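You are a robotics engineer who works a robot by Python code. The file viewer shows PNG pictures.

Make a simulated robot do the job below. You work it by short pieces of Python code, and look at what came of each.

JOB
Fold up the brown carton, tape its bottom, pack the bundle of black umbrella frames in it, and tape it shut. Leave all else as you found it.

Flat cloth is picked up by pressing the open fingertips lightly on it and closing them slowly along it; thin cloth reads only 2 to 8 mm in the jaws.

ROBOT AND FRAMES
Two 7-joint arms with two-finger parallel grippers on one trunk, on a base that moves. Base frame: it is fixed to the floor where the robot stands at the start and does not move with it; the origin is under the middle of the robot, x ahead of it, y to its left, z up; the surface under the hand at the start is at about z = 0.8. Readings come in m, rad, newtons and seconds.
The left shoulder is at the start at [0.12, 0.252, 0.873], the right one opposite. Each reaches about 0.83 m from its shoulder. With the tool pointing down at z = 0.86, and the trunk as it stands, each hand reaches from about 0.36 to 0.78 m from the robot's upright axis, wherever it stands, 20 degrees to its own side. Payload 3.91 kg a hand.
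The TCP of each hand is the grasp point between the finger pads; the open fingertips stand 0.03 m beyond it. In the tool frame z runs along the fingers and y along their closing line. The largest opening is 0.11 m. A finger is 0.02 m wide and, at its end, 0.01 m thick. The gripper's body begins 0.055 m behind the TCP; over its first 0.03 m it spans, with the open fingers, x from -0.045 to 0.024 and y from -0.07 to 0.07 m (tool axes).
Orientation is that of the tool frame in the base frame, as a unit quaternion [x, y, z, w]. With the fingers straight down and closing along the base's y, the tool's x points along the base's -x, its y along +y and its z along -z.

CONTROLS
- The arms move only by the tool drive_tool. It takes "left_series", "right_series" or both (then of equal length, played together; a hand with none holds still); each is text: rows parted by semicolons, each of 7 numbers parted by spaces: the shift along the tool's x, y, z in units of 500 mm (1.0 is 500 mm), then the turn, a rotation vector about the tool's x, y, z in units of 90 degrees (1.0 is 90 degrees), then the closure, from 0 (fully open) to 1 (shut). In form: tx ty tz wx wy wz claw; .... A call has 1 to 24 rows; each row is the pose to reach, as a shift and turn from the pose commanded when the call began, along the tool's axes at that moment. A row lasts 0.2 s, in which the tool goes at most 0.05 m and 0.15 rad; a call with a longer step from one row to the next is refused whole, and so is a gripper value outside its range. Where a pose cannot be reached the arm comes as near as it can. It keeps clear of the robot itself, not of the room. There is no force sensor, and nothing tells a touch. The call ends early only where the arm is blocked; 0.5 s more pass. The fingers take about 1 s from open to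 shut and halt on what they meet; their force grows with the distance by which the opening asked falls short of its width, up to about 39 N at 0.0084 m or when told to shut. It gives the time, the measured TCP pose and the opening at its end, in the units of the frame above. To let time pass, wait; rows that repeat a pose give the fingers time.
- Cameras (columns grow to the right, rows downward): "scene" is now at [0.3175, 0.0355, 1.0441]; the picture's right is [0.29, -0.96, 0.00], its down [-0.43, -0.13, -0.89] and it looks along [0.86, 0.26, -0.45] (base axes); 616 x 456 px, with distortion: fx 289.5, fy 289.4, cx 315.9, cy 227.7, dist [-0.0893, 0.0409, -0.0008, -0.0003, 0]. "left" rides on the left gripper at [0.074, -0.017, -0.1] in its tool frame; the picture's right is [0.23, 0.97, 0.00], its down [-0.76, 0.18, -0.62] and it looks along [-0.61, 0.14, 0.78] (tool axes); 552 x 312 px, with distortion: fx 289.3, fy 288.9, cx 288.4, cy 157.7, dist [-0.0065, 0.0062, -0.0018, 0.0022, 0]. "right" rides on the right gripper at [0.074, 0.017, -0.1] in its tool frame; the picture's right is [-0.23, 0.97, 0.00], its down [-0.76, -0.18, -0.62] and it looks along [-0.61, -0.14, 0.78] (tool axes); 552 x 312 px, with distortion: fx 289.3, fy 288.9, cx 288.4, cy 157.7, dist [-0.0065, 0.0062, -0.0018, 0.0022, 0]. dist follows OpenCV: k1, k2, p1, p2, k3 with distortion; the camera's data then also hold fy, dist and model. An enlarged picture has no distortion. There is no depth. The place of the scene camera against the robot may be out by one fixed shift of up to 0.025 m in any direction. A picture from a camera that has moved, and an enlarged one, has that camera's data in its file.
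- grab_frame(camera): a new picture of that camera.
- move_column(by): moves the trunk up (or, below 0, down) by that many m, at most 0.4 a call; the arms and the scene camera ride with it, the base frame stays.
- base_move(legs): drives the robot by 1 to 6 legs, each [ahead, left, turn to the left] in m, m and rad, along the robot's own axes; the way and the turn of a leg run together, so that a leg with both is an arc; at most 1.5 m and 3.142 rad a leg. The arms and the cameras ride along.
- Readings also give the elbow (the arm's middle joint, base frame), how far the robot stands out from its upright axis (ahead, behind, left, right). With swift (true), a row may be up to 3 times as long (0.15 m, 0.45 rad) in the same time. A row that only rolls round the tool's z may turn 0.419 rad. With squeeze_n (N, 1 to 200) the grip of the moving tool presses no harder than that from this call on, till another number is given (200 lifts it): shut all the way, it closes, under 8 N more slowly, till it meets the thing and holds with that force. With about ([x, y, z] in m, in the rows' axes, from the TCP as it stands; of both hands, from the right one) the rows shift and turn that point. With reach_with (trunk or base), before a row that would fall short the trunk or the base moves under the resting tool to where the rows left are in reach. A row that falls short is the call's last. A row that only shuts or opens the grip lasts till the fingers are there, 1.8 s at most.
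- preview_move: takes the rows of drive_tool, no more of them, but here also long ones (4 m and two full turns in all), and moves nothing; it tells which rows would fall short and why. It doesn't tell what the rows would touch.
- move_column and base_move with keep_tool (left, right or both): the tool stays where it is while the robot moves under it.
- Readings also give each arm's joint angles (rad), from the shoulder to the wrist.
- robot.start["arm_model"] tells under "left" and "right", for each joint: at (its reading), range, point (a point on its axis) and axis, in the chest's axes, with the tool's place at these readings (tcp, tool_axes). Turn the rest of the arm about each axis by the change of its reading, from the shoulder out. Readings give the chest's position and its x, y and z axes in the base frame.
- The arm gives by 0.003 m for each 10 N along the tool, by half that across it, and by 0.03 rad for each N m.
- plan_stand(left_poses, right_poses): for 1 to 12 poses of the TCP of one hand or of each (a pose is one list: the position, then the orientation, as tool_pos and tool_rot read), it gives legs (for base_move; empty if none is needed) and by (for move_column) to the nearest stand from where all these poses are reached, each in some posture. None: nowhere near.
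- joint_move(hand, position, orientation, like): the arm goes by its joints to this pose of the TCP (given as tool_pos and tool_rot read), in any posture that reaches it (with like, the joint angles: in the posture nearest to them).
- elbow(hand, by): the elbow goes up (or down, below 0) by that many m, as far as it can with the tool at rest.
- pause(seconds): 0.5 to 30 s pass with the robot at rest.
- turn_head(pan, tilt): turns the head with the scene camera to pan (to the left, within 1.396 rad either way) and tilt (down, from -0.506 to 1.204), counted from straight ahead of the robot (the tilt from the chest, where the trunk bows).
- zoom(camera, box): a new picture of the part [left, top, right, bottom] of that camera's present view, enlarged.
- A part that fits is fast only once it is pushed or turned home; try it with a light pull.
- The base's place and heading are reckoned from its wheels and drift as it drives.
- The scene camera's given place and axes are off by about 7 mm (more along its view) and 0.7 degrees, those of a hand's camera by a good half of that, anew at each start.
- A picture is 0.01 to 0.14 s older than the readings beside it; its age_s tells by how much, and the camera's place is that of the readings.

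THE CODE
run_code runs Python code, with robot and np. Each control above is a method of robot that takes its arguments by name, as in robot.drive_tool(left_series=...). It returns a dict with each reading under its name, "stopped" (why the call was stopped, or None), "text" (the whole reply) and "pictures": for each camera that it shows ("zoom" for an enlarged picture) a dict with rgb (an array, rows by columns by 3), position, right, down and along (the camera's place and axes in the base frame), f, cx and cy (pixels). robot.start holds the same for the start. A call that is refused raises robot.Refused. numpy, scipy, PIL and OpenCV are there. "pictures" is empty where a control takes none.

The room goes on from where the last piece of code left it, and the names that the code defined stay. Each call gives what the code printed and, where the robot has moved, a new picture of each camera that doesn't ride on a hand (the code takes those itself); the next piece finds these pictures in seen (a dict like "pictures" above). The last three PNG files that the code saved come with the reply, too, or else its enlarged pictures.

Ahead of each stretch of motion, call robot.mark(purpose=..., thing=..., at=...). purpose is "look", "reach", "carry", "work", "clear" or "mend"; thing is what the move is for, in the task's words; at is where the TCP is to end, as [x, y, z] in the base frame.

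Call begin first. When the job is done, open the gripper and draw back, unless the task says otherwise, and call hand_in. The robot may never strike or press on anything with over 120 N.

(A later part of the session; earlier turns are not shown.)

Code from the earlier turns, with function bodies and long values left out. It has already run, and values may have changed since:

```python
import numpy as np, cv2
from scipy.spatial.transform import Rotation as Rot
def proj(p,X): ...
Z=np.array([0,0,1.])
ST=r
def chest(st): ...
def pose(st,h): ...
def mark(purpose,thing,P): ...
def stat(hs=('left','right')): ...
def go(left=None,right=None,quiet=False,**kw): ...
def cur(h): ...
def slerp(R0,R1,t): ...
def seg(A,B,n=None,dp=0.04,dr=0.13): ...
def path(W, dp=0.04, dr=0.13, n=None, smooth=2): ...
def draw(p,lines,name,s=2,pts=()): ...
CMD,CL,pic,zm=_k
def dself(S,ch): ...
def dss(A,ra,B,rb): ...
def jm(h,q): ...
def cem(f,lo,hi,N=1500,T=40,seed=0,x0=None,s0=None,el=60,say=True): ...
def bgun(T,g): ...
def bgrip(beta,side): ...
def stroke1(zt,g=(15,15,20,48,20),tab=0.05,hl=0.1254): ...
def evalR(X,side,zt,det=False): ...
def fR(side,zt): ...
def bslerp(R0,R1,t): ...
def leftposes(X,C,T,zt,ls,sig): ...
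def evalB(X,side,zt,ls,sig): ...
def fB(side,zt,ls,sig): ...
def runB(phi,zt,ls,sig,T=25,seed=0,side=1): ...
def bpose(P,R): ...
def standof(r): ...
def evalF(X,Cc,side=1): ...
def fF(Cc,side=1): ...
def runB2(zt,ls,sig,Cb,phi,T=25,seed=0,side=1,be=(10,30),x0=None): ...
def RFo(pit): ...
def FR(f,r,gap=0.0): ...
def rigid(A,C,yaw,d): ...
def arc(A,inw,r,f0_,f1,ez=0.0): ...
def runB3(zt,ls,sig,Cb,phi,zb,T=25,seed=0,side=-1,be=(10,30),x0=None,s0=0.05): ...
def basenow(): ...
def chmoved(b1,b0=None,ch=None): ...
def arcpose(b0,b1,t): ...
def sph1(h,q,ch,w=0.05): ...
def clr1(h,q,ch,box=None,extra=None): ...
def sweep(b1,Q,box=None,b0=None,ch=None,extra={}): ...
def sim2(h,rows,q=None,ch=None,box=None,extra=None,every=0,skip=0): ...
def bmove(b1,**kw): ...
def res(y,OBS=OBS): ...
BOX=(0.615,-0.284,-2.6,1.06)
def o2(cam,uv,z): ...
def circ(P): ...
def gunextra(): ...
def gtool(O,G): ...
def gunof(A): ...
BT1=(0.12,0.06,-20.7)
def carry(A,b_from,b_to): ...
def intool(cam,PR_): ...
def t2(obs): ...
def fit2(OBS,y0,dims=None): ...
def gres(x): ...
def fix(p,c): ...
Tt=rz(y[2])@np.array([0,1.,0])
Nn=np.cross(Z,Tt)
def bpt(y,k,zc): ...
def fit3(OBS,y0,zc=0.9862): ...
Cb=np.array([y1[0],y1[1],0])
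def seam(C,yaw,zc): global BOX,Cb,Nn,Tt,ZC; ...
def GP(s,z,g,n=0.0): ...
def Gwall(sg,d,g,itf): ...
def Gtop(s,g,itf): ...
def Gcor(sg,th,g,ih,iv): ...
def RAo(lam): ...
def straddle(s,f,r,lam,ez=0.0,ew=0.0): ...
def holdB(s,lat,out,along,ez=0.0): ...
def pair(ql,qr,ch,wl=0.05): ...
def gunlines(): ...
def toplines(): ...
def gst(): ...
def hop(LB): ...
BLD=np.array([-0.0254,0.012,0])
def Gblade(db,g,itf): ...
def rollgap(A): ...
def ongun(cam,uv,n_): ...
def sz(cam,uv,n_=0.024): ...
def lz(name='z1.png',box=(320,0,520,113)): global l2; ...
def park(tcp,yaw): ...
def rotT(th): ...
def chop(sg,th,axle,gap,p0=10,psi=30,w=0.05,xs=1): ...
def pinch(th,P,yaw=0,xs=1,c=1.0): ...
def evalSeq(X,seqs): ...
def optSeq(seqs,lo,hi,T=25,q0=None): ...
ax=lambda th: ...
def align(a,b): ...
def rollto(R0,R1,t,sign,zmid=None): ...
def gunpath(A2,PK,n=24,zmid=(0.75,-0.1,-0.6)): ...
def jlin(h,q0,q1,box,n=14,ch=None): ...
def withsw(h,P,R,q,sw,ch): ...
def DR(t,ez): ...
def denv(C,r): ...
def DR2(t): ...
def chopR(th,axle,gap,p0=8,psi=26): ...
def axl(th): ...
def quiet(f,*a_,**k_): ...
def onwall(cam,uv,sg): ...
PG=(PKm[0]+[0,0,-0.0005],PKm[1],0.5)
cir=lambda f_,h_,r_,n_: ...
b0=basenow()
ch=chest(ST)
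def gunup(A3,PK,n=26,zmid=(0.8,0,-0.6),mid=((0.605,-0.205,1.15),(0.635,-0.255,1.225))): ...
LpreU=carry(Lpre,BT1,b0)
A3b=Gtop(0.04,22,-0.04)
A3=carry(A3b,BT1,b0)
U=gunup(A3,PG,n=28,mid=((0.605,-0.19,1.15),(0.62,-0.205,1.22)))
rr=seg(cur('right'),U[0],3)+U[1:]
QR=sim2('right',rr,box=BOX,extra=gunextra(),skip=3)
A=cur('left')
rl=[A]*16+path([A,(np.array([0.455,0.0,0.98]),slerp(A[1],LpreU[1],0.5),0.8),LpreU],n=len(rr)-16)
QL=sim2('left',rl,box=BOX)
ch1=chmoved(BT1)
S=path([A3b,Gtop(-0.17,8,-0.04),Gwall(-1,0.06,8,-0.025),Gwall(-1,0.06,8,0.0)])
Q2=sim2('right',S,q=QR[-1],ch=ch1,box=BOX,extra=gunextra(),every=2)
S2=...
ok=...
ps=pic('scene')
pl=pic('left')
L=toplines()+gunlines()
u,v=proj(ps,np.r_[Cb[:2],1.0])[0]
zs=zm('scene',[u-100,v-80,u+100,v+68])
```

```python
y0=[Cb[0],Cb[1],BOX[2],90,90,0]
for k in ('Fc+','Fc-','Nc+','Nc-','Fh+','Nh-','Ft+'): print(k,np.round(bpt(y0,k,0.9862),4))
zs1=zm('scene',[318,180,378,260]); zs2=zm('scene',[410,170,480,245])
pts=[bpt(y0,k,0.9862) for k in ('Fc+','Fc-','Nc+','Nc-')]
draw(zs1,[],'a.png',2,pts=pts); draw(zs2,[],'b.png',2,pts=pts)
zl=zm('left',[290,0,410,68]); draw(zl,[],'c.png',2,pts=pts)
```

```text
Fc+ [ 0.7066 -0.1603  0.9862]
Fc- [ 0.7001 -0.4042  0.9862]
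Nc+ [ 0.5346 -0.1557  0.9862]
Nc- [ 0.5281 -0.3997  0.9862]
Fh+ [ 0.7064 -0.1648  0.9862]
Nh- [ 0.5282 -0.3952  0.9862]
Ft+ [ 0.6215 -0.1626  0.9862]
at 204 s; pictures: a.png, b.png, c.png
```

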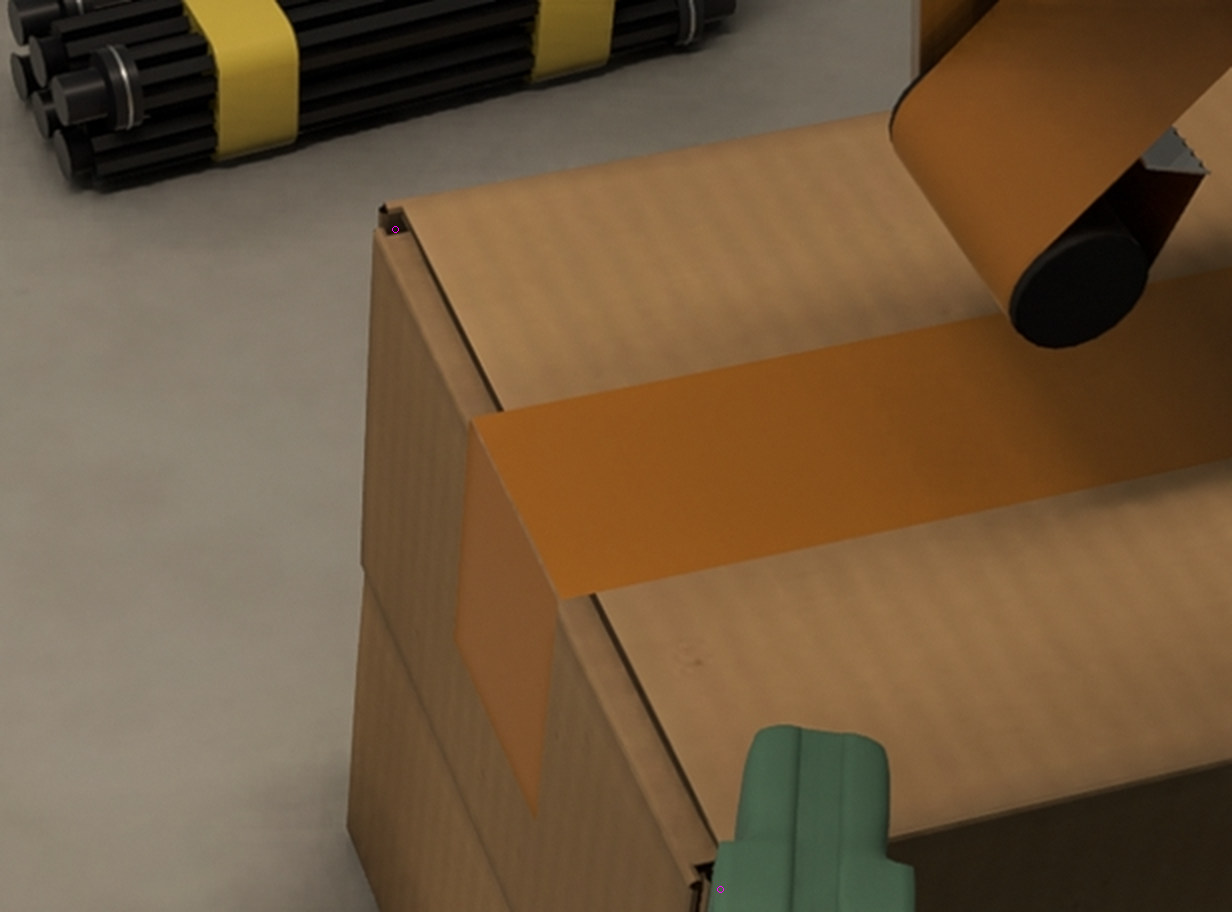

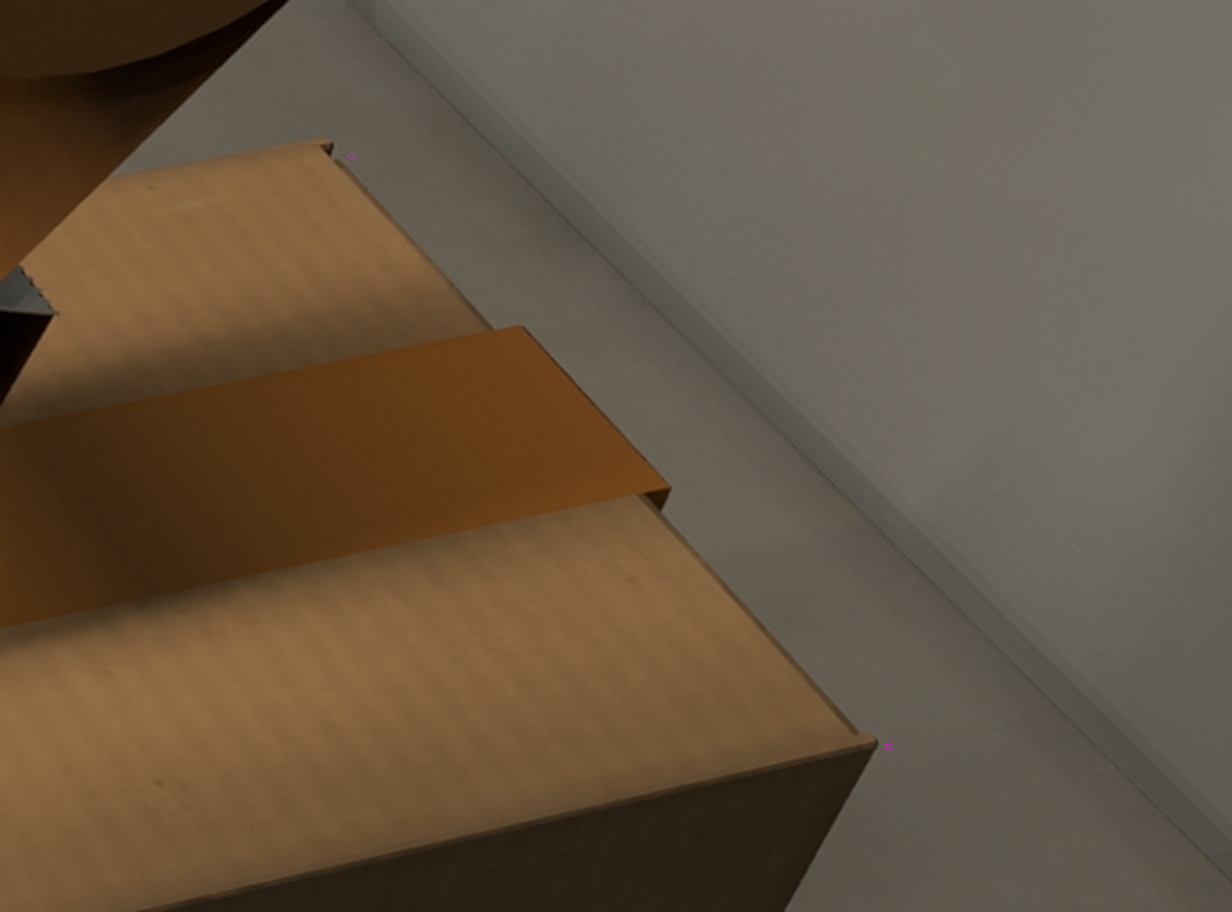

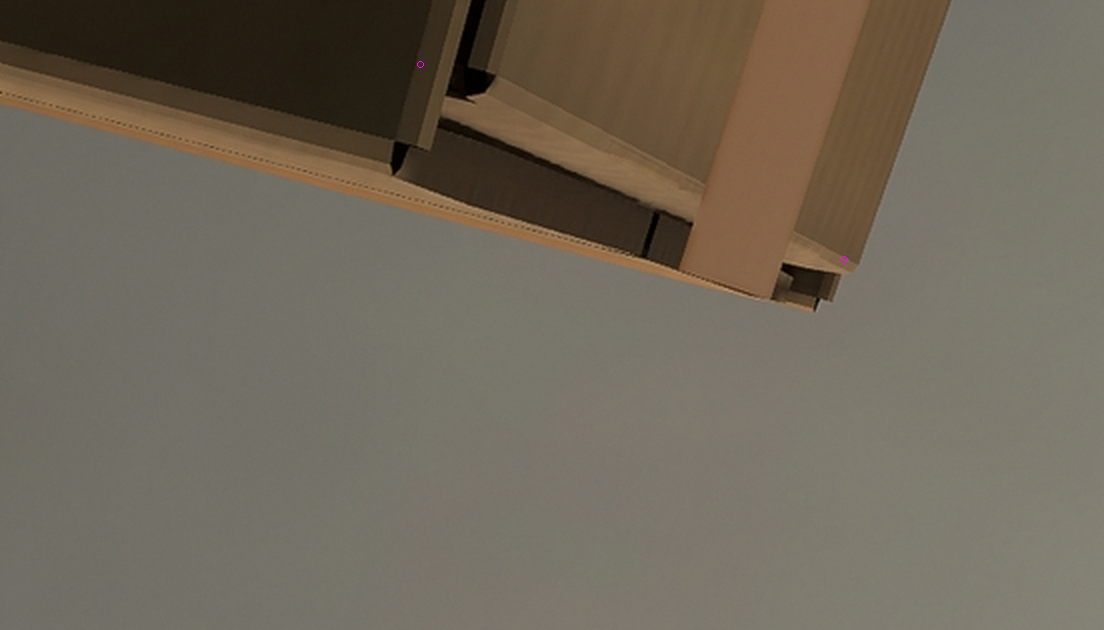

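```python
OBS=[(zs1,'Fc+',(384,208)),(zs1,'Nc+',(706,876)),(zs2,'Fc-',(331,146)),(zs2,'Nc-',(875,743))]
y=fit3(OBS,y0)
OBS2=OBS+[(zl,'Nc+',(428,148)),(zl,'Fc+',(836,299))]
for zc in (0.9862,0.988,0.990): y2=fit3(OBS2,y0,zc)
# roller's near end centre, as the scene camera sees it
gl=gunlines(); 
for Lx in gl: 
    Lx=np.array(Lx); print(np.round(Lx[:-1].mean(0),4) if len(Lx)>3 else np.round(Lx,4), np.round((proj(zs1,Lx[:-1].mean(0))[0]+0.5)*2))
print(zs1['f'],np.linalg.norm(zs1['position']-np.array(gl[0]).mean(0)),zs1['right'],zs1['down'])
```

```text
[ 0.621  -0.2788 -1.9394 90.     90.      0.001 ] rms 0.9
[ 0.6211 -0.2794 -1.882  90.     90.      0.0006] rms 1.8
[ 0.6197 -0.2785 -1.7029 90.     90.      0.0002] rms 1.3
[ 0.618  -0.2775 -1.5037 90.     90.     -0.0002] rms 1.3
[ 0.5936 -0.2417  1.0411] [1086.  300.]
[ 0.6446 -0.243   1.0412] [958. 118.]
[ 0.5941 -0.2568  1.1629] [1335. -364.]
[[ 0.6436 -0.2622  1.0617]
 [ 0.5936 -0.2609  1.0617]] [1078.    8.]
1639.2 0.570295988252776 [-0.3027 -0.9531 -0.0002] [-0.683   0.2169 -0.6975]
at 204 s; pictures: none, as the robot has not moved
```

```python
seam((0.619,-0.2795),-1.7,0.9868); ch=chest(ST)
S=path([cur('right'),Gtop(-0.175,8,-0.04),Gwall(-1,0.04,8,-0.03),Gwall(-1,0.07,8,-0.012)])+[Gwall(-1,0.07,8,0.0)]
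Q2=sim2('right',S,box=BOX,extra=gunextra(),every=1)
S2=path([S[-1],Gwall(-1,0.0,10,0.0),Gtop(-0.12,12,0),Gtop(0.12,38,0),Gwall(1,0.0,48,0),Gwall(1,0.06,48,0),Gblade(0.0335,31,0.0085)],smooth=0,dp=0.02)
Q3=sim2('right',S2,q=Q2[-1],box=BOX,extra=gunextra())
for s in (0.0,0.02,0.04,0.06,0.097):
    LB=holdB(s,0.068,77,65,-0.007); rl=path([cur('left'),(LB[0]+0.025*Z,LB[1],1.0),LB]); QL=sim2('left',rl,box=BOX)
    print(s,np.array([pair(QL[-1],q,ch,0.0) for q in Q2+Q3]).min(0))
```

```text
0 [ 1.73  0.57 -1.35  1.92  0.61 -1.37 -2.33] sw 82 [0.293 0.119 0.212 0.025 0.211 0.59 ] e 0.0000
1 [ 1.71  0.66 -1.32  1.91  0.66 -1.28 -2.37] sw 81 [0.325 0.098 0.212 0.025 0.236 0.602] e 0.0000
2 [ 1.69  0.75 -1.3   1.88  0.72 -1.18 -2.43] sw 80 [0.359 0.081 0.211 0.025 0.262 0.57 ] e 0.0000
3 [ 1.68  0.82 -1.28  1.84  0.79 -1.09 -2.5 ] sw 79 [0.394 0.068 0.21  0.023 0.289 0.5  ] e 0.0000
4 [ 1.66  0.88 -1.26  1.77  0.87 -1.   -2.58] sw 78 [0.428 0.059 0.207 0.02  0.317 0.418] e 0.0000
5 [ 1.64  0.93 -1.26  1.7   0.95 -0.9  -2.67] sw 78 [0.46  0.052 0.197 0.021 0.342 0.329] e 0.0000
6 [ 1.58  0.96 -1.27  1.67  0.95 -0.81 -2.69] sw 79 [0.467 0.049 0.166 0.019 0.36  0.31 ] e 0.0000
7 [ 1.51  0.96 -1.28  1.69  0.85 -0.76 -2.62] sw 81 [0.451 0.05  0.126 0.013 0.363 0.383] e 0.0000
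8 [ 1.44  0.95 -1.29  1.72  0.72 -0.74 -2.52] sw 81 [ 0.428  0.053  0.09  -0.004  0.356  0.483] e 0.0000
9 [ 1.43  0.93 -1.29  1.75  0.69 -0.77 -2.49] sw 81 [ 0.416  0.055  0.09  -0.016  0.35   0.516] e 0.0000
right n 10 [card wall table box self joint] [ 0.293  0.049  0.09  -0.016  0.211  0.31 ] err 0.0000 end q [ 1.43  0.93 -1.29  1.75  0.69 -0.77 -2.49] sw 81
right n 31 [card wall table box self joint] [ 0.054  0.054  0.1   -0.024  0.144  0.252] err 0.0002 end q [ 1.58  0.1  -1.59  1.77  0.27 -1.62 -2.16] sw 85
left n 4 [card wall table box self joint] [ 0.138  0.331  0.124 -0.008  0.101  0.222] err 0.0000 end q [ 0.85 -0.18 -1.29  1.37 -0.67 -1.26  1.34] sw 40
0.0 [0.023 0.039]
left n 4 [card wall table box self joint] [ 0.137  0.351  0.124 -0.008  0.101  0.283] err 0.0000 end q [ 0.83 -0.12 -1.3   1.46 -0.67 -1.28  1.32] sw 40
0.02 [0.028 0.039]
left n 3 [card wall table box self joint] [ 0.137  0.371  0.124 -0.008  0.104  0.341] err 0.0000 end q [ 0.81 -0.06 -1.3   1.55 -0.67 -1.3   1.3 ] sw 40
0.04 [0.029 0.039]
left n 3 [card wall table box self joint] [ 0.136  0.391  0.123 -0.008  0.105  0.399] err 0.0000 end q [ 0.8  -0.   -1.29  1.63 -0.66 -1.31  1.29] sw 40
0.06 [0.029 0.039]
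left n 2 [card wall table box self joint] [ 0.133  0.428  0.12  -0.008  0.113  0.502] err 0.0000 end q [ 0.77  0.1  -1.29  1.77 -0.66 -1.34  1.27] sw 41
0.097 [0.034 0.036]
at 204 s; pictures: none, as the robot has not moved
```

```python
LB=holdB(0.02,0.068,77,65,-0.006); rl=path([cur('left'),(LB[0]+0.028*Z,LB[1],1.0),(LB[0]+0.008*Z,LB[1],1.0)],n=5)+[LB]
rr=path([cur('right'),Gtop(-0.175,8,-0.04),Gwall(-1,0.04,8,-0.03),Gwall(-1,0.07,8,-0.012)])+[Gwall(-1,0.07,8,-0.002)]
mark('work','tape gun',rr[-1][0])
ok=go(left=rl,right=rr); gst()
e0=Rot.from_matrix(pose(ST,'right')[1]@CMD['right'][1].T).as_rotvec()
zs=zm('scene',[310,110,520,266]); draw(zs,toplines()+gunlines(),'a.png')
pic('right','b.png'); pic('left','c.png')
```

```text
left P [ 0.5254 -0.2444  1.0044] err mm [-0.3 -0.7  6.2] deg [-0.9 -0.8 -0. ] w 0.0 q [ 0.82 -0.13 -1.28  1.46 -0.69 -1.27  1.32] sw 39 clr [0.145 0.35  0.126 0.275]
right P [ 0.6074 -0.418   1.1272] err mm [-1.2 -1.6 -1. ] deg [-0.1  0.2 -0.2] w 0.0217 q [ 1.42  0.93 -1.28  1.74  0.7  -0.76 -2.51] sw 81 clr [0.411 0.064 0.315 0.494]
t 206.9 chest [0.1068 0.0617 1.2584] out [0.662, 0.28, 0.313, 0.577]
roller s -0.1395 n 0.0019 z 0.9172  gamma 8.1
at 207 s; pictures: scene, a.png, b.png, c.png
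```

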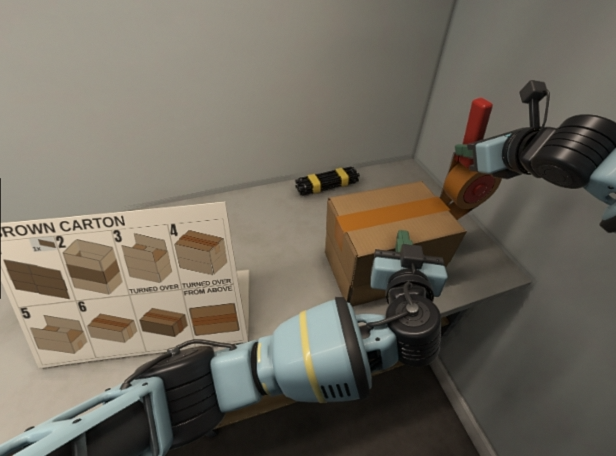

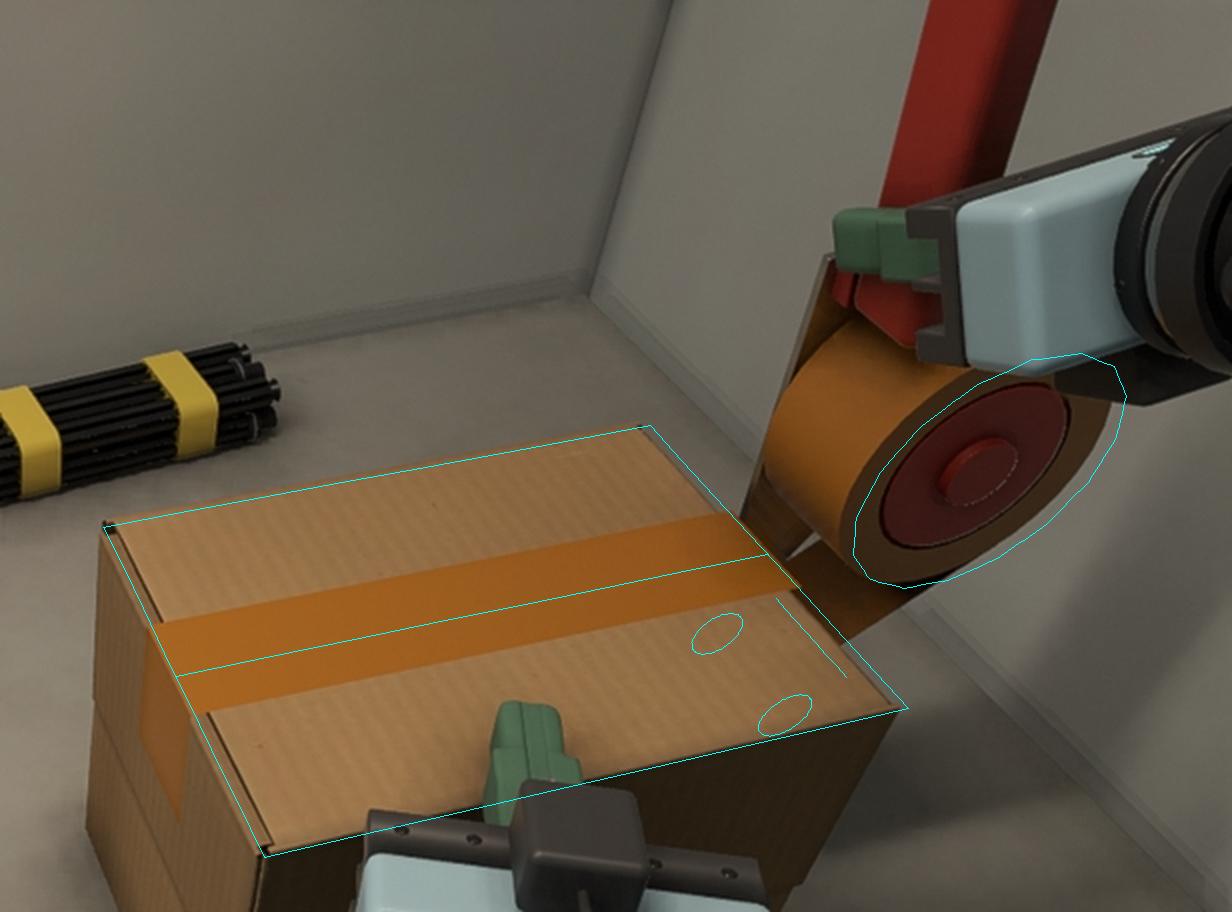

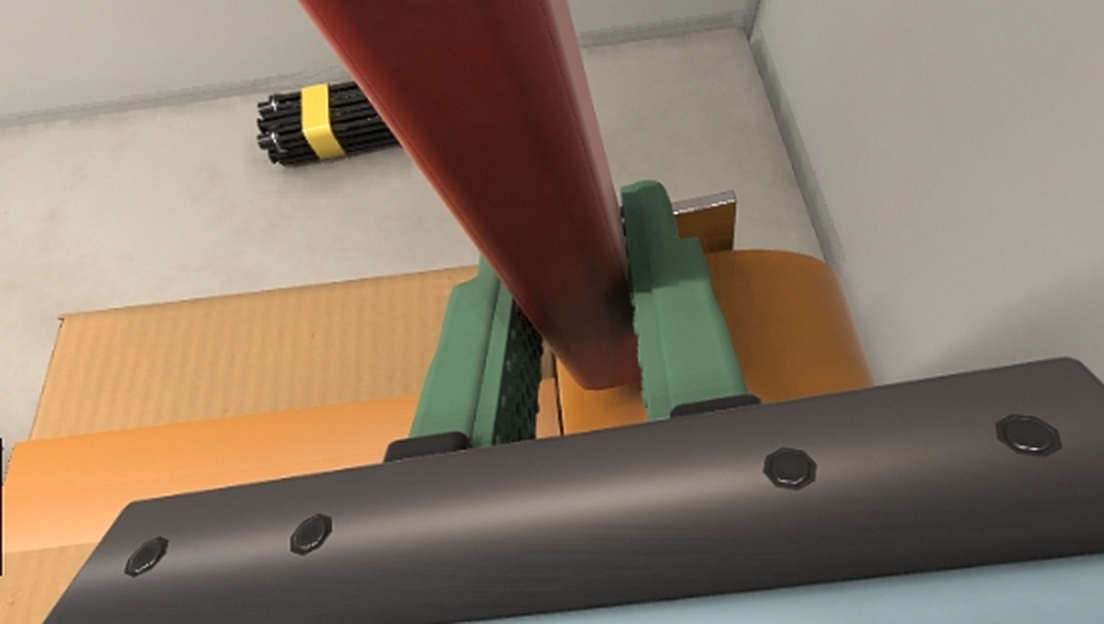

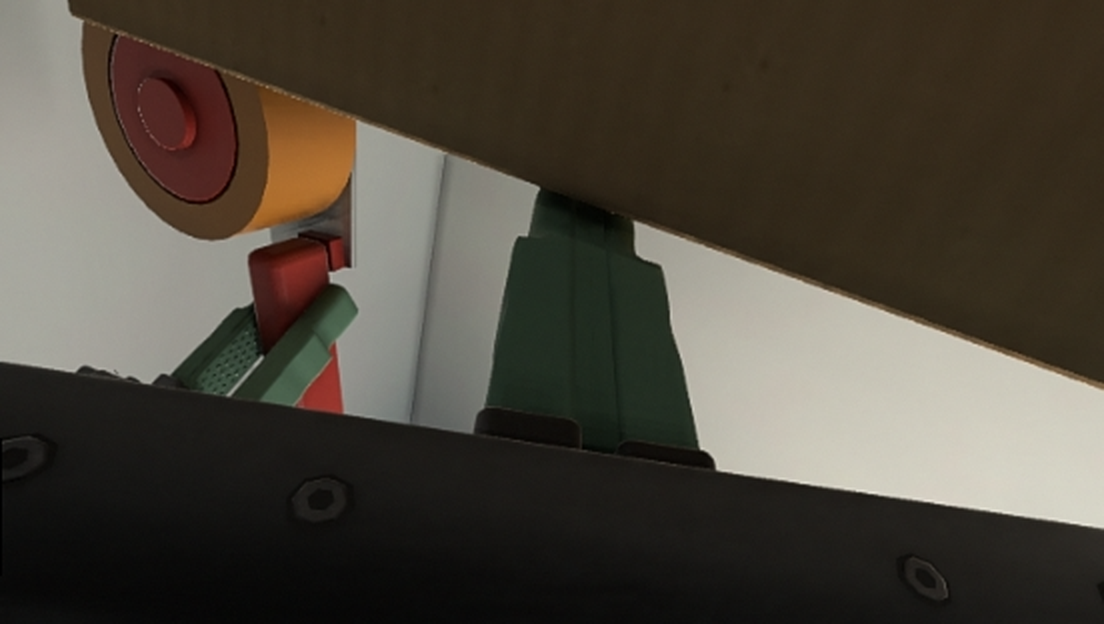

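```python
A=Gwall(-1,0.07,8,0.0115)
ok=go(right=seg(cur('right'),A,2)+[A]); gst(); stat(('left',))
def defl():
    e=Rot.from_matrix(pose(ST,'right')[1]@CMD['right'][1].T).as_rotvec()-e0; print('give deg',np.round(np.degrees(e),2),'about N: %.2f'%np.degrees(e@Nn),'-> %.1f N'%(abs(np.degrees(e@Nn))*2.75))
defl()
zs=zm('scene',[310,110,520,266]); draw(zs,toplines()+gunlines(),'a.png')
```

```text
right P [ 0.609  -0.4077  1.1278] err mm [ 0.  -4.8 -0.4] deg [-1.8  0.1 -0.2] w 0.0217 q [ 1.42  0.92 -1.28  1.76  0.65 -0.81 -2.48] sw 80 clr [0.399 0.066 0.313 0.518]
t 207.8 chest [0.1067 0.0611 1.2584] out [0.658, 0.28, 0.313, 0.574]
roller s -0.1357 n 0.0002 z 0.9180  gamma 9.9
left P [ 0.5253 -0.2448  1.0044] err mm [-0.4 -1.1  6.2] deg [-0.8 -0.8  0.1] w 0.0 q [ 0.82 -0.13 -1.28  1.46 -0.69 -1.27  1.32] sw 39 clr [0.145 0.349 0.126 0.275]
t 207.8 chest [0.1067 0.0611 1.2584] out [0.658, 0.28, 0.313, 0.574]
give deg [-1.76 -0.07 -0.04] about N: 1.76 -> 4.8 N
at 208 s; pictures: scene, a.png
```

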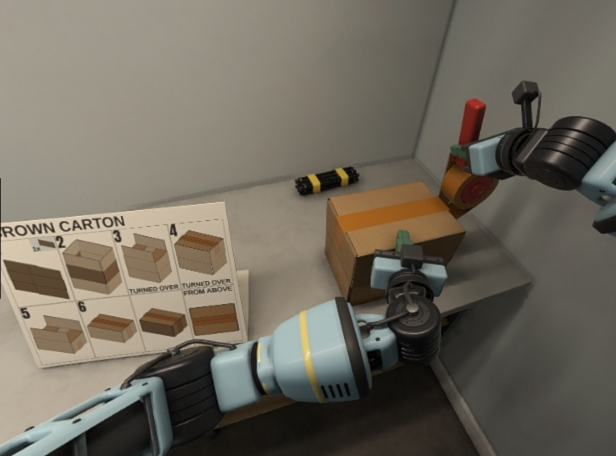

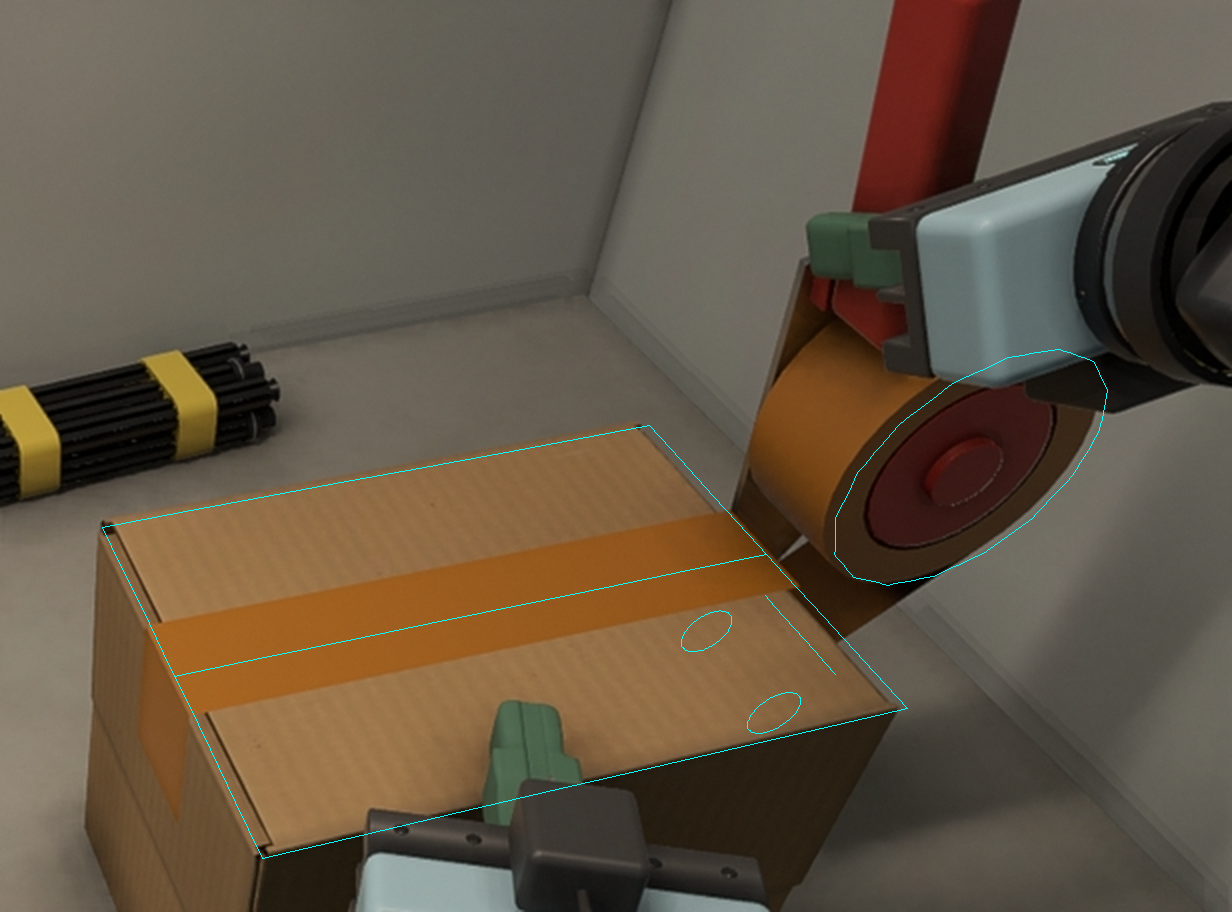

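```python
zs=zm('scene',[415,145,485,225]); draw(zs,[],'a.png')
zl=zm('left',[100,30,230,150]); draw(zl,[],'b.png')
zr=zm('right',[240,150,340,230]); draw(zr,[],'c.png')
print(gunof(pose(ST,'right')) if True else '')
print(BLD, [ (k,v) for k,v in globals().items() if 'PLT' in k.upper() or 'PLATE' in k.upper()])
```

```text
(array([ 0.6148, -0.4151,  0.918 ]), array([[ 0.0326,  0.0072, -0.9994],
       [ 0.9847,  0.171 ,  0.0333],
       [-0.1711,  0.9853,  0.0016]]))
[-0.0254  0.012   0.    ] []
at 208 s; pictures: a.png, b.png, c.png
```

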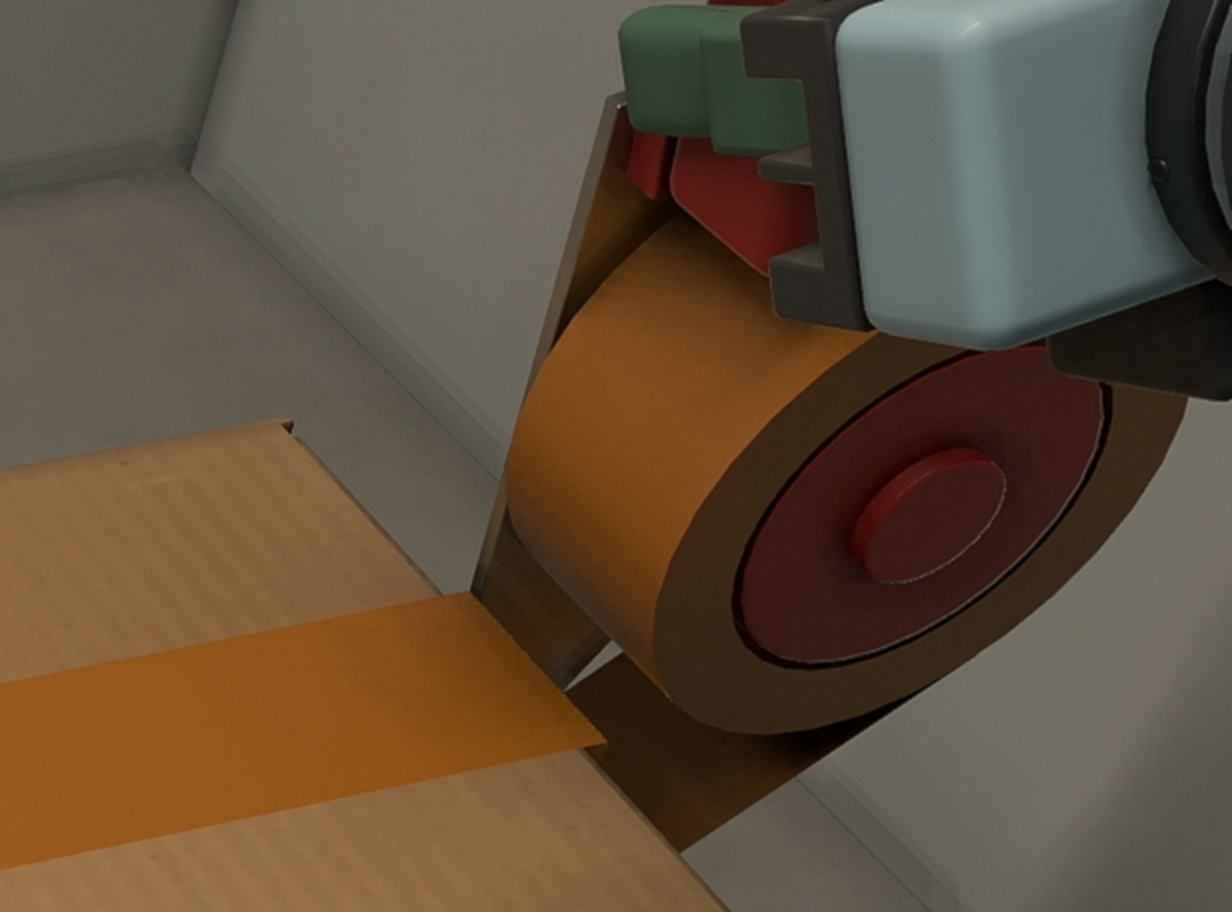

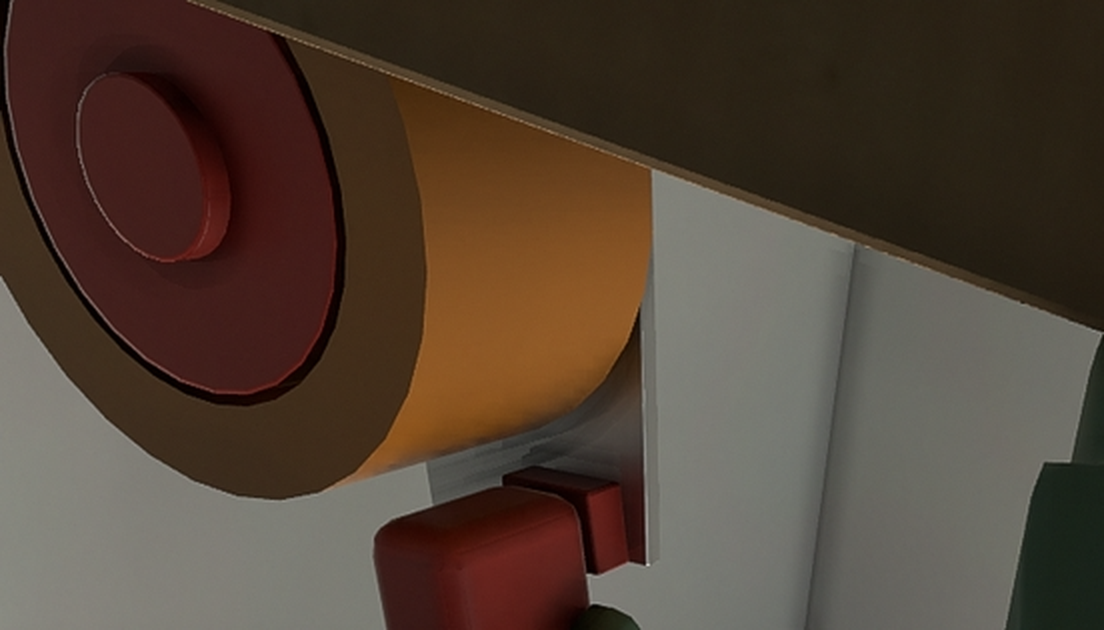

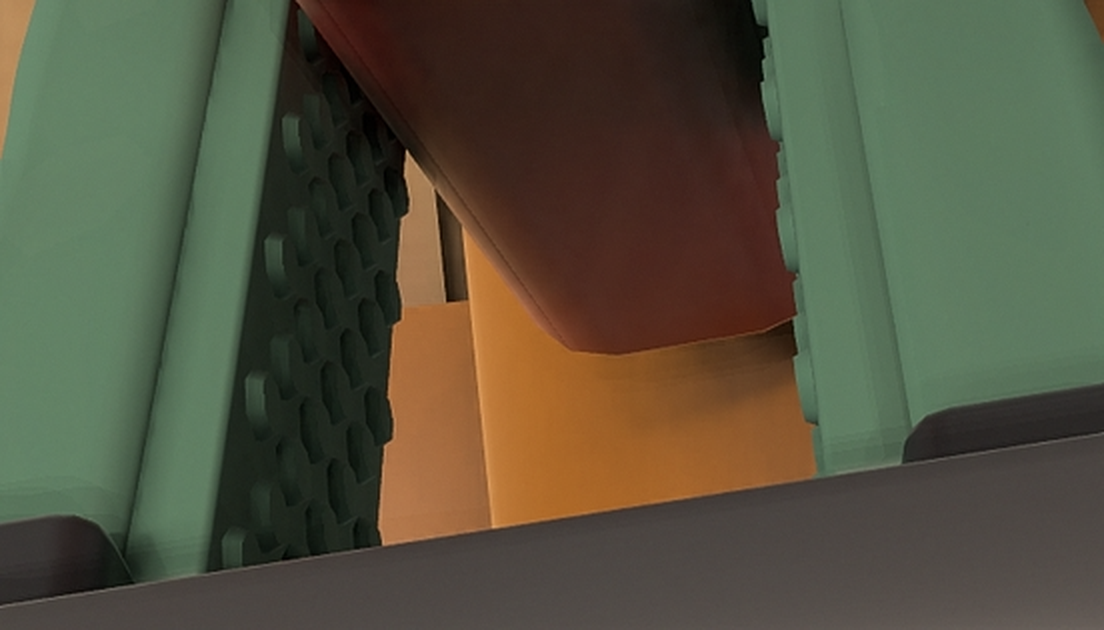

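```python
O,G=gunof(pose(ST,'right'))
def onplane(cam,uv,p0,n):
    x=(np.array(uv)/2-0.25-[cam['cx'],cam['cy']])/cam['f']; d=cam['along']+x[0]*cam['right']+x[1]*cam['down']; t=(p0-cam['position'])@n/(d@n); return cam['position']+t*d
for nn in (-0.025,-0.027,-0.029):
  print(nn)
  for cam,uv in ((zs,(619,106)),(zs,(563,305)),(zs,(507,510)),(zs,(483,597)),(zl,(648,565)),(zl,(640,315))):
    X=onplane(cam,uv,O+nn*G[:,2],G[:,2]); print('   gun',np.round(G.T@(X-O),4),'s %.4f z %.4f'%((X-Cb)@Tt,X[2]))
```

```text
-0.025
   gun [-0.0099  0.1861 -0.025 ] s -0.1137 z 1.1030
   gun [-0.0072  0.1427 -0.025 ] s -0.1184 z 1.0597
   gun [-0.0044  0.0925 -0.025 ] s -0.1242 z 1.0098
   gun [-0.003   0.0693 -0.025 ] s -0.1269 z 0.9867
   gun [-0.0103  0.1801 -0.025 ] s -0.1150 z 1.0971
   gun [-0.0076  0.1318 -0.025 ] s -0.1207 z 1.0491
-0.027
   gun [-0.0116  0.1843 -0.027 ] s -0.1156 z 1.1015
   gun [-0.0088  0.1407 -0.027 ] s -0.1203 z 1.0581
   gun [-0.006   0.0902 -0.027 ] s -0.1262 z 1.0079
   gun [-0.0046  0.0669 -0.027 ] s -0.1289 z 0.9847
   gun [-0.0121  0.1811 -0.027 ] s -0.1167 z 1.0984
   gun [-0.0094  0.1324 -0.027 ] s -0.1224 z 1.0500
-0.029
   gun [-0.0132  0.1825 -0.029 ] s -0.1175 z 1.1000
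   gun [-0.0104  0.1387 -0.029 ] s -0.1223 z 1.0564
   gun [-0.0076  0.088  -0.029 ] s -0.1282 z 1.0059
   gun [-0.0062  0.0646 -0.029 ] s -0.1309 z 0.9826
   gun [-0.014   0.1821 -0.029 ] s -0.1184 z 1.0997
   gun [-0.0113  0.1329 -0.029 ] s -0.1241 z 1.0508
at 208 s; pictures: none, as the robot has not moved
```

```python
LB=holdB(0.02,0.068,77,65,-0.012); A=Gwall(-1,0.07,5.5,0.017)
ok=go(left=[LB]*4,right=seg(cur('right'),A,2)+[A]*2); gst(); defl()
zs=zm('scene',[310,110,520,266]); draw(zs,toplines()+gunlines(),'a.png')
```

```text
left P [ 0.5255 -0.2458  1.0023] err mm [-0.2 -2.1 10.1] deg [-1.4 -1.6 -0. ] w 0.0 q [ 0.82 -0.13 -1.29  1.45 -0.72 -1.26  1.34] sw 39 clr [0.146 0.349 0.124 0.275]
right P [ 0.6079 -0.4097  1.1285] err mm [-1.  -3.2  0.5] deg [-2.8  0.1 -0.1] w 0.0217 q [ 1.41  0.93 -1.27  1.75  0.68 -0.78 -2.49] sw 80 clr [0.404 0.065 0.314 0.515]
t 208.9 chest [0.1067 0.0616 1.2591] out [0.658, 0.28, 0.313, 0.576]
roller s -0.1320 n 0.0009 z 0.9186  gamma 8.3
give deg [-2.71 -0.13  0.05] about N: 2.70 -> 7.4 N
at 209 s; pictures: scene, a.png
```

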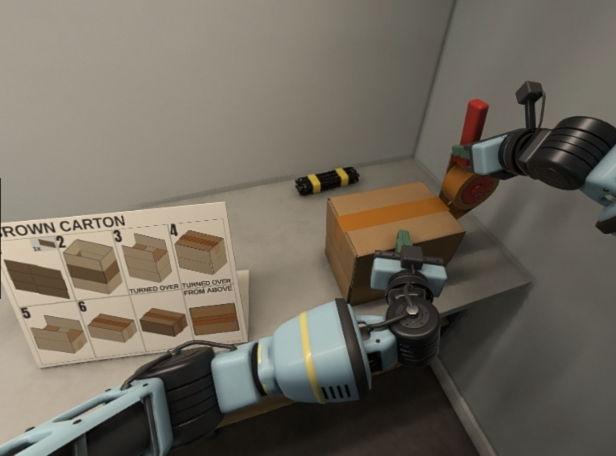

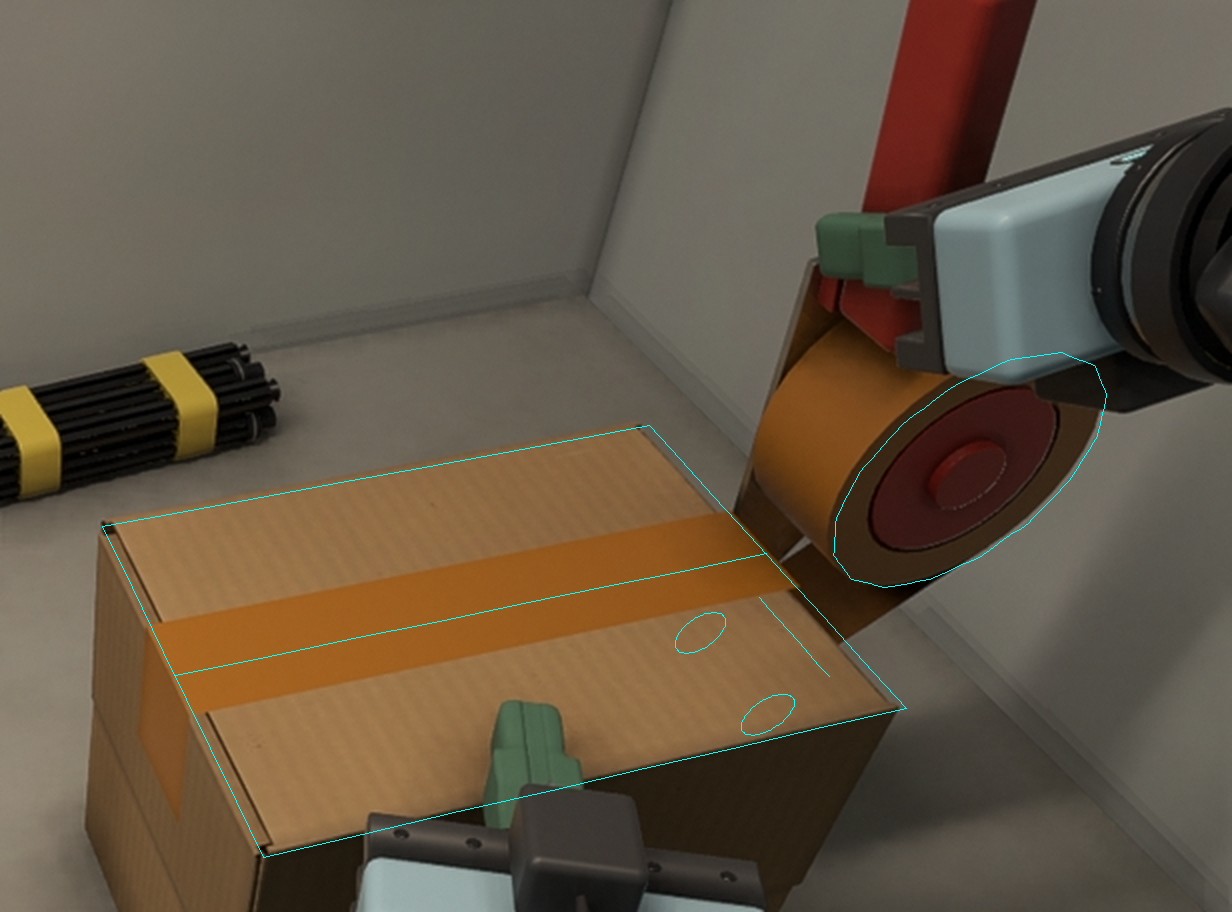

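```python
rows=[Gwall(-1,d,5.5+(0.07-d)*20,0.017) for d in (0.062,0.05,0.037,0.024,0.012)]
rows+=[Gcor(-1,th,g,ih,0.003) for th,g,ih in ((0,7,0.016),(25,8,0.013),(50,9,0.009),(72,10,0.006),(90,12,0.0))]
rows+=[Gtop(s,np.interp(s,[-0.115,0.11],[12,38]),0.0035) for s in (-0.10,-0.078,-0.05,-0.02,0.01,0.04,0.07,0.095)]
for r in rows:
    O,G=gunof(r[:2]); print('%.4f %.4f'%((O-Cb)@Tt,O[2]),end=' | ')
mark('work','tape its bottom',rows[-1][0])
ok=go(right=rows); gst(); defl()
zs=zm('scene',[310,130,490,264]); draw(zs,gunlines(),'a.png'); pic('left','b.png')
```

```text
-0.1185 0.9263 | -0.1185 0.9383 | -0.1185 0.9513 | -0.1185 0.9643 | -0.1185 0.9763 | -0.1195 0.9838 | -0.1225 0.9882 | -0.1249 0.9918 | -0.1194 0.9969 | -0.1175 0.9973 | -0.1000 0.9968 | -0.0780 0.9968 | -0.0500 0.9968 | -0.0200 0.9968 | 0.0100 0.9968 | 0.0400 0.9968 | 0.0700 0.9968 | 0.0950 0.9968 | right P [ 0.6176 -0.084   1.1826] err mm [-0.9  0.6  1.1] deg [-0.8 -0.2 -0.3] w 0.0217 q [ 1.66  0.13 -1.52  1.8   0.33 -1.68 -2.31] sw 86 clr [0.143 0.246 0.342 0.326]
t 212.9 chest [0.1073 0.0625 1.2584] out [0.552, 0.28, 0.314, 0.323]
roller s 0.0931 n 0.0008 z 0.9992  gamma 37.0
give deg [-0.67 -0.39 -0.16] about N: 0.66 -> 1.8 N
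at 213 s; pictures: scene, a.png, b.png
```

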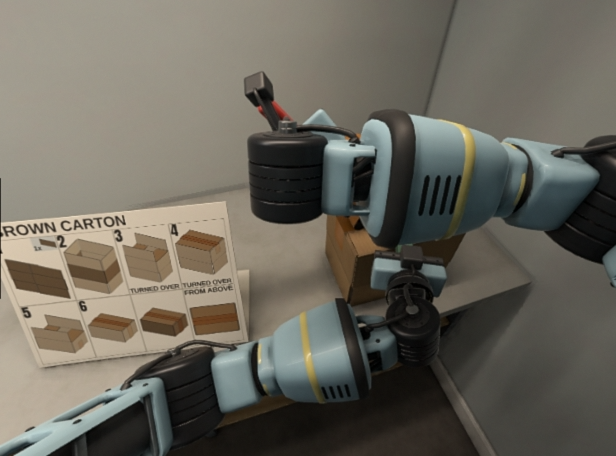

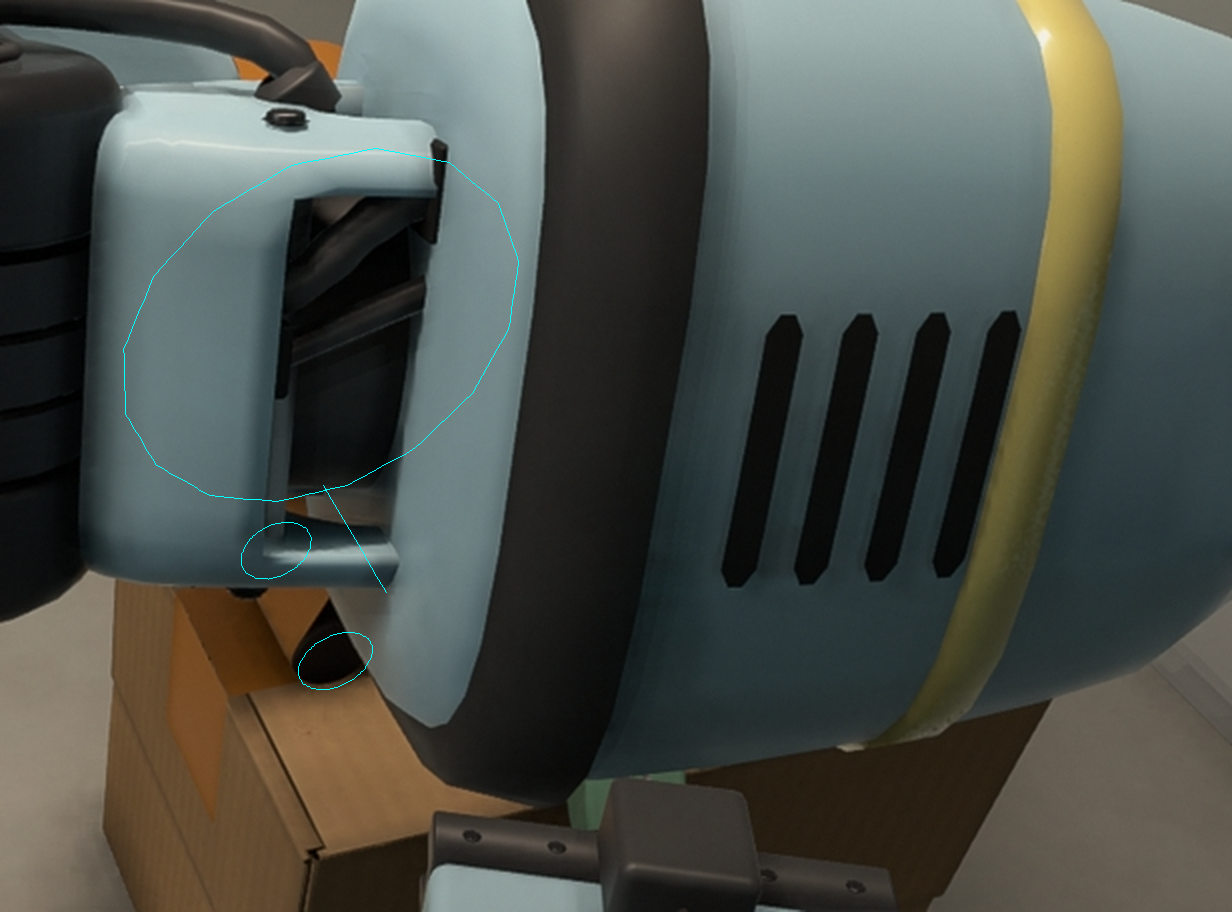

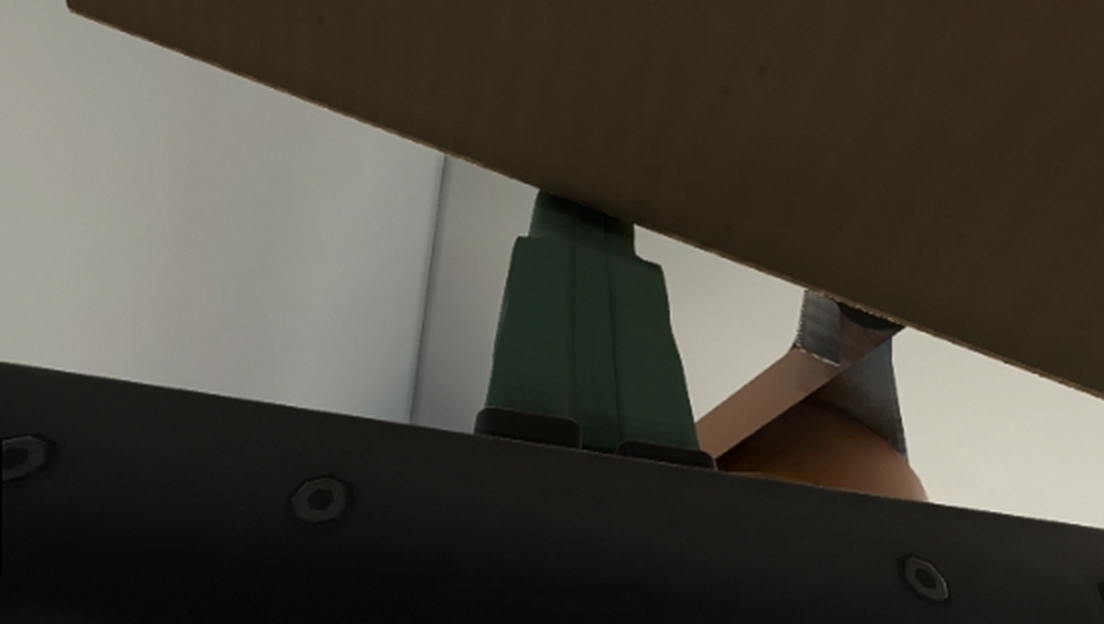

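```python
rows=[Gtop(0.108,40,0.0035)]+[Gcor(1,th,g,ih,iv) for th,g,ih,iv in ((90,42,0,0.0035),(68,44,0.004,0.003),(45,46,0.006,0.002),(22,47,0.0085,0.002),(0,48,0.0095,0))]
rows+=[Gwall(1,d,48.5,0.0095) for d in (0.014,0.026,0.038,0.05,0.061)]
for r in rows:
    O,G=gunof(r[:2]); print('%.4f %.4f'%((O-Cb)@Tt,O[2]),end=' | ')
mark('work','tape its bottom',rows[-1][0])
ok=go(right=rows); gst(); defl(); stat(('left',))
zs=zm('scene',[300,190,420,290]); draw(zs,gunlines()+toplines(),'a.png'); pic('left','b.png')
```

```text
0.1080 0.9968 | 0.1175 0.9968 | 0.1205 0.9966 | 0.1273 0.9919 | 0.1266 0.9881 | 0.1260 0.9838 | 0.1260 0.9743 | 0.1260 0.9623 | 0.1260 0.9503 | 0.1260 0.9383 | 0.1260 0.9273 | right P [ 0.6189 -0.0155  1.0861] err mm [-1.6  1.3 -0.6] deg [1.3 0.1 0.3] w 0.0217 q [ 1.56 -0.11 -1.75  1.58  0.19 -1.71 -2.26] sw 91 clr [0.072 0.323 0.234 0.289]
t 215.5 chest [0.1072 0.0619 1.2572] out [0.529, 0.28, 0.314, 0.312]
roller s 0.1308 n 0.0015 z 0.9237  gamma 47.2
give deg [ 1.36 -0.08  0.44] about N: -1.36 -> 3.7 N
left P [ 0.525 -0.245  1.004] err mm [-0.7 -1.3 11.8] deg [-1.3 -1.4 -0.1] w 0.0 q [ 0.82 -0.13 -1.29  1.46 -0.71 -1.26  1.33] sw 39 clr [0.145 0.349 0.123 0.275]
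t 215.5 chest [0.1072 0.0619 1.2572] out [0.529, 0.28, 0.314, 0.312]
at 216 s; pictures: scene, a.png, b.png
```

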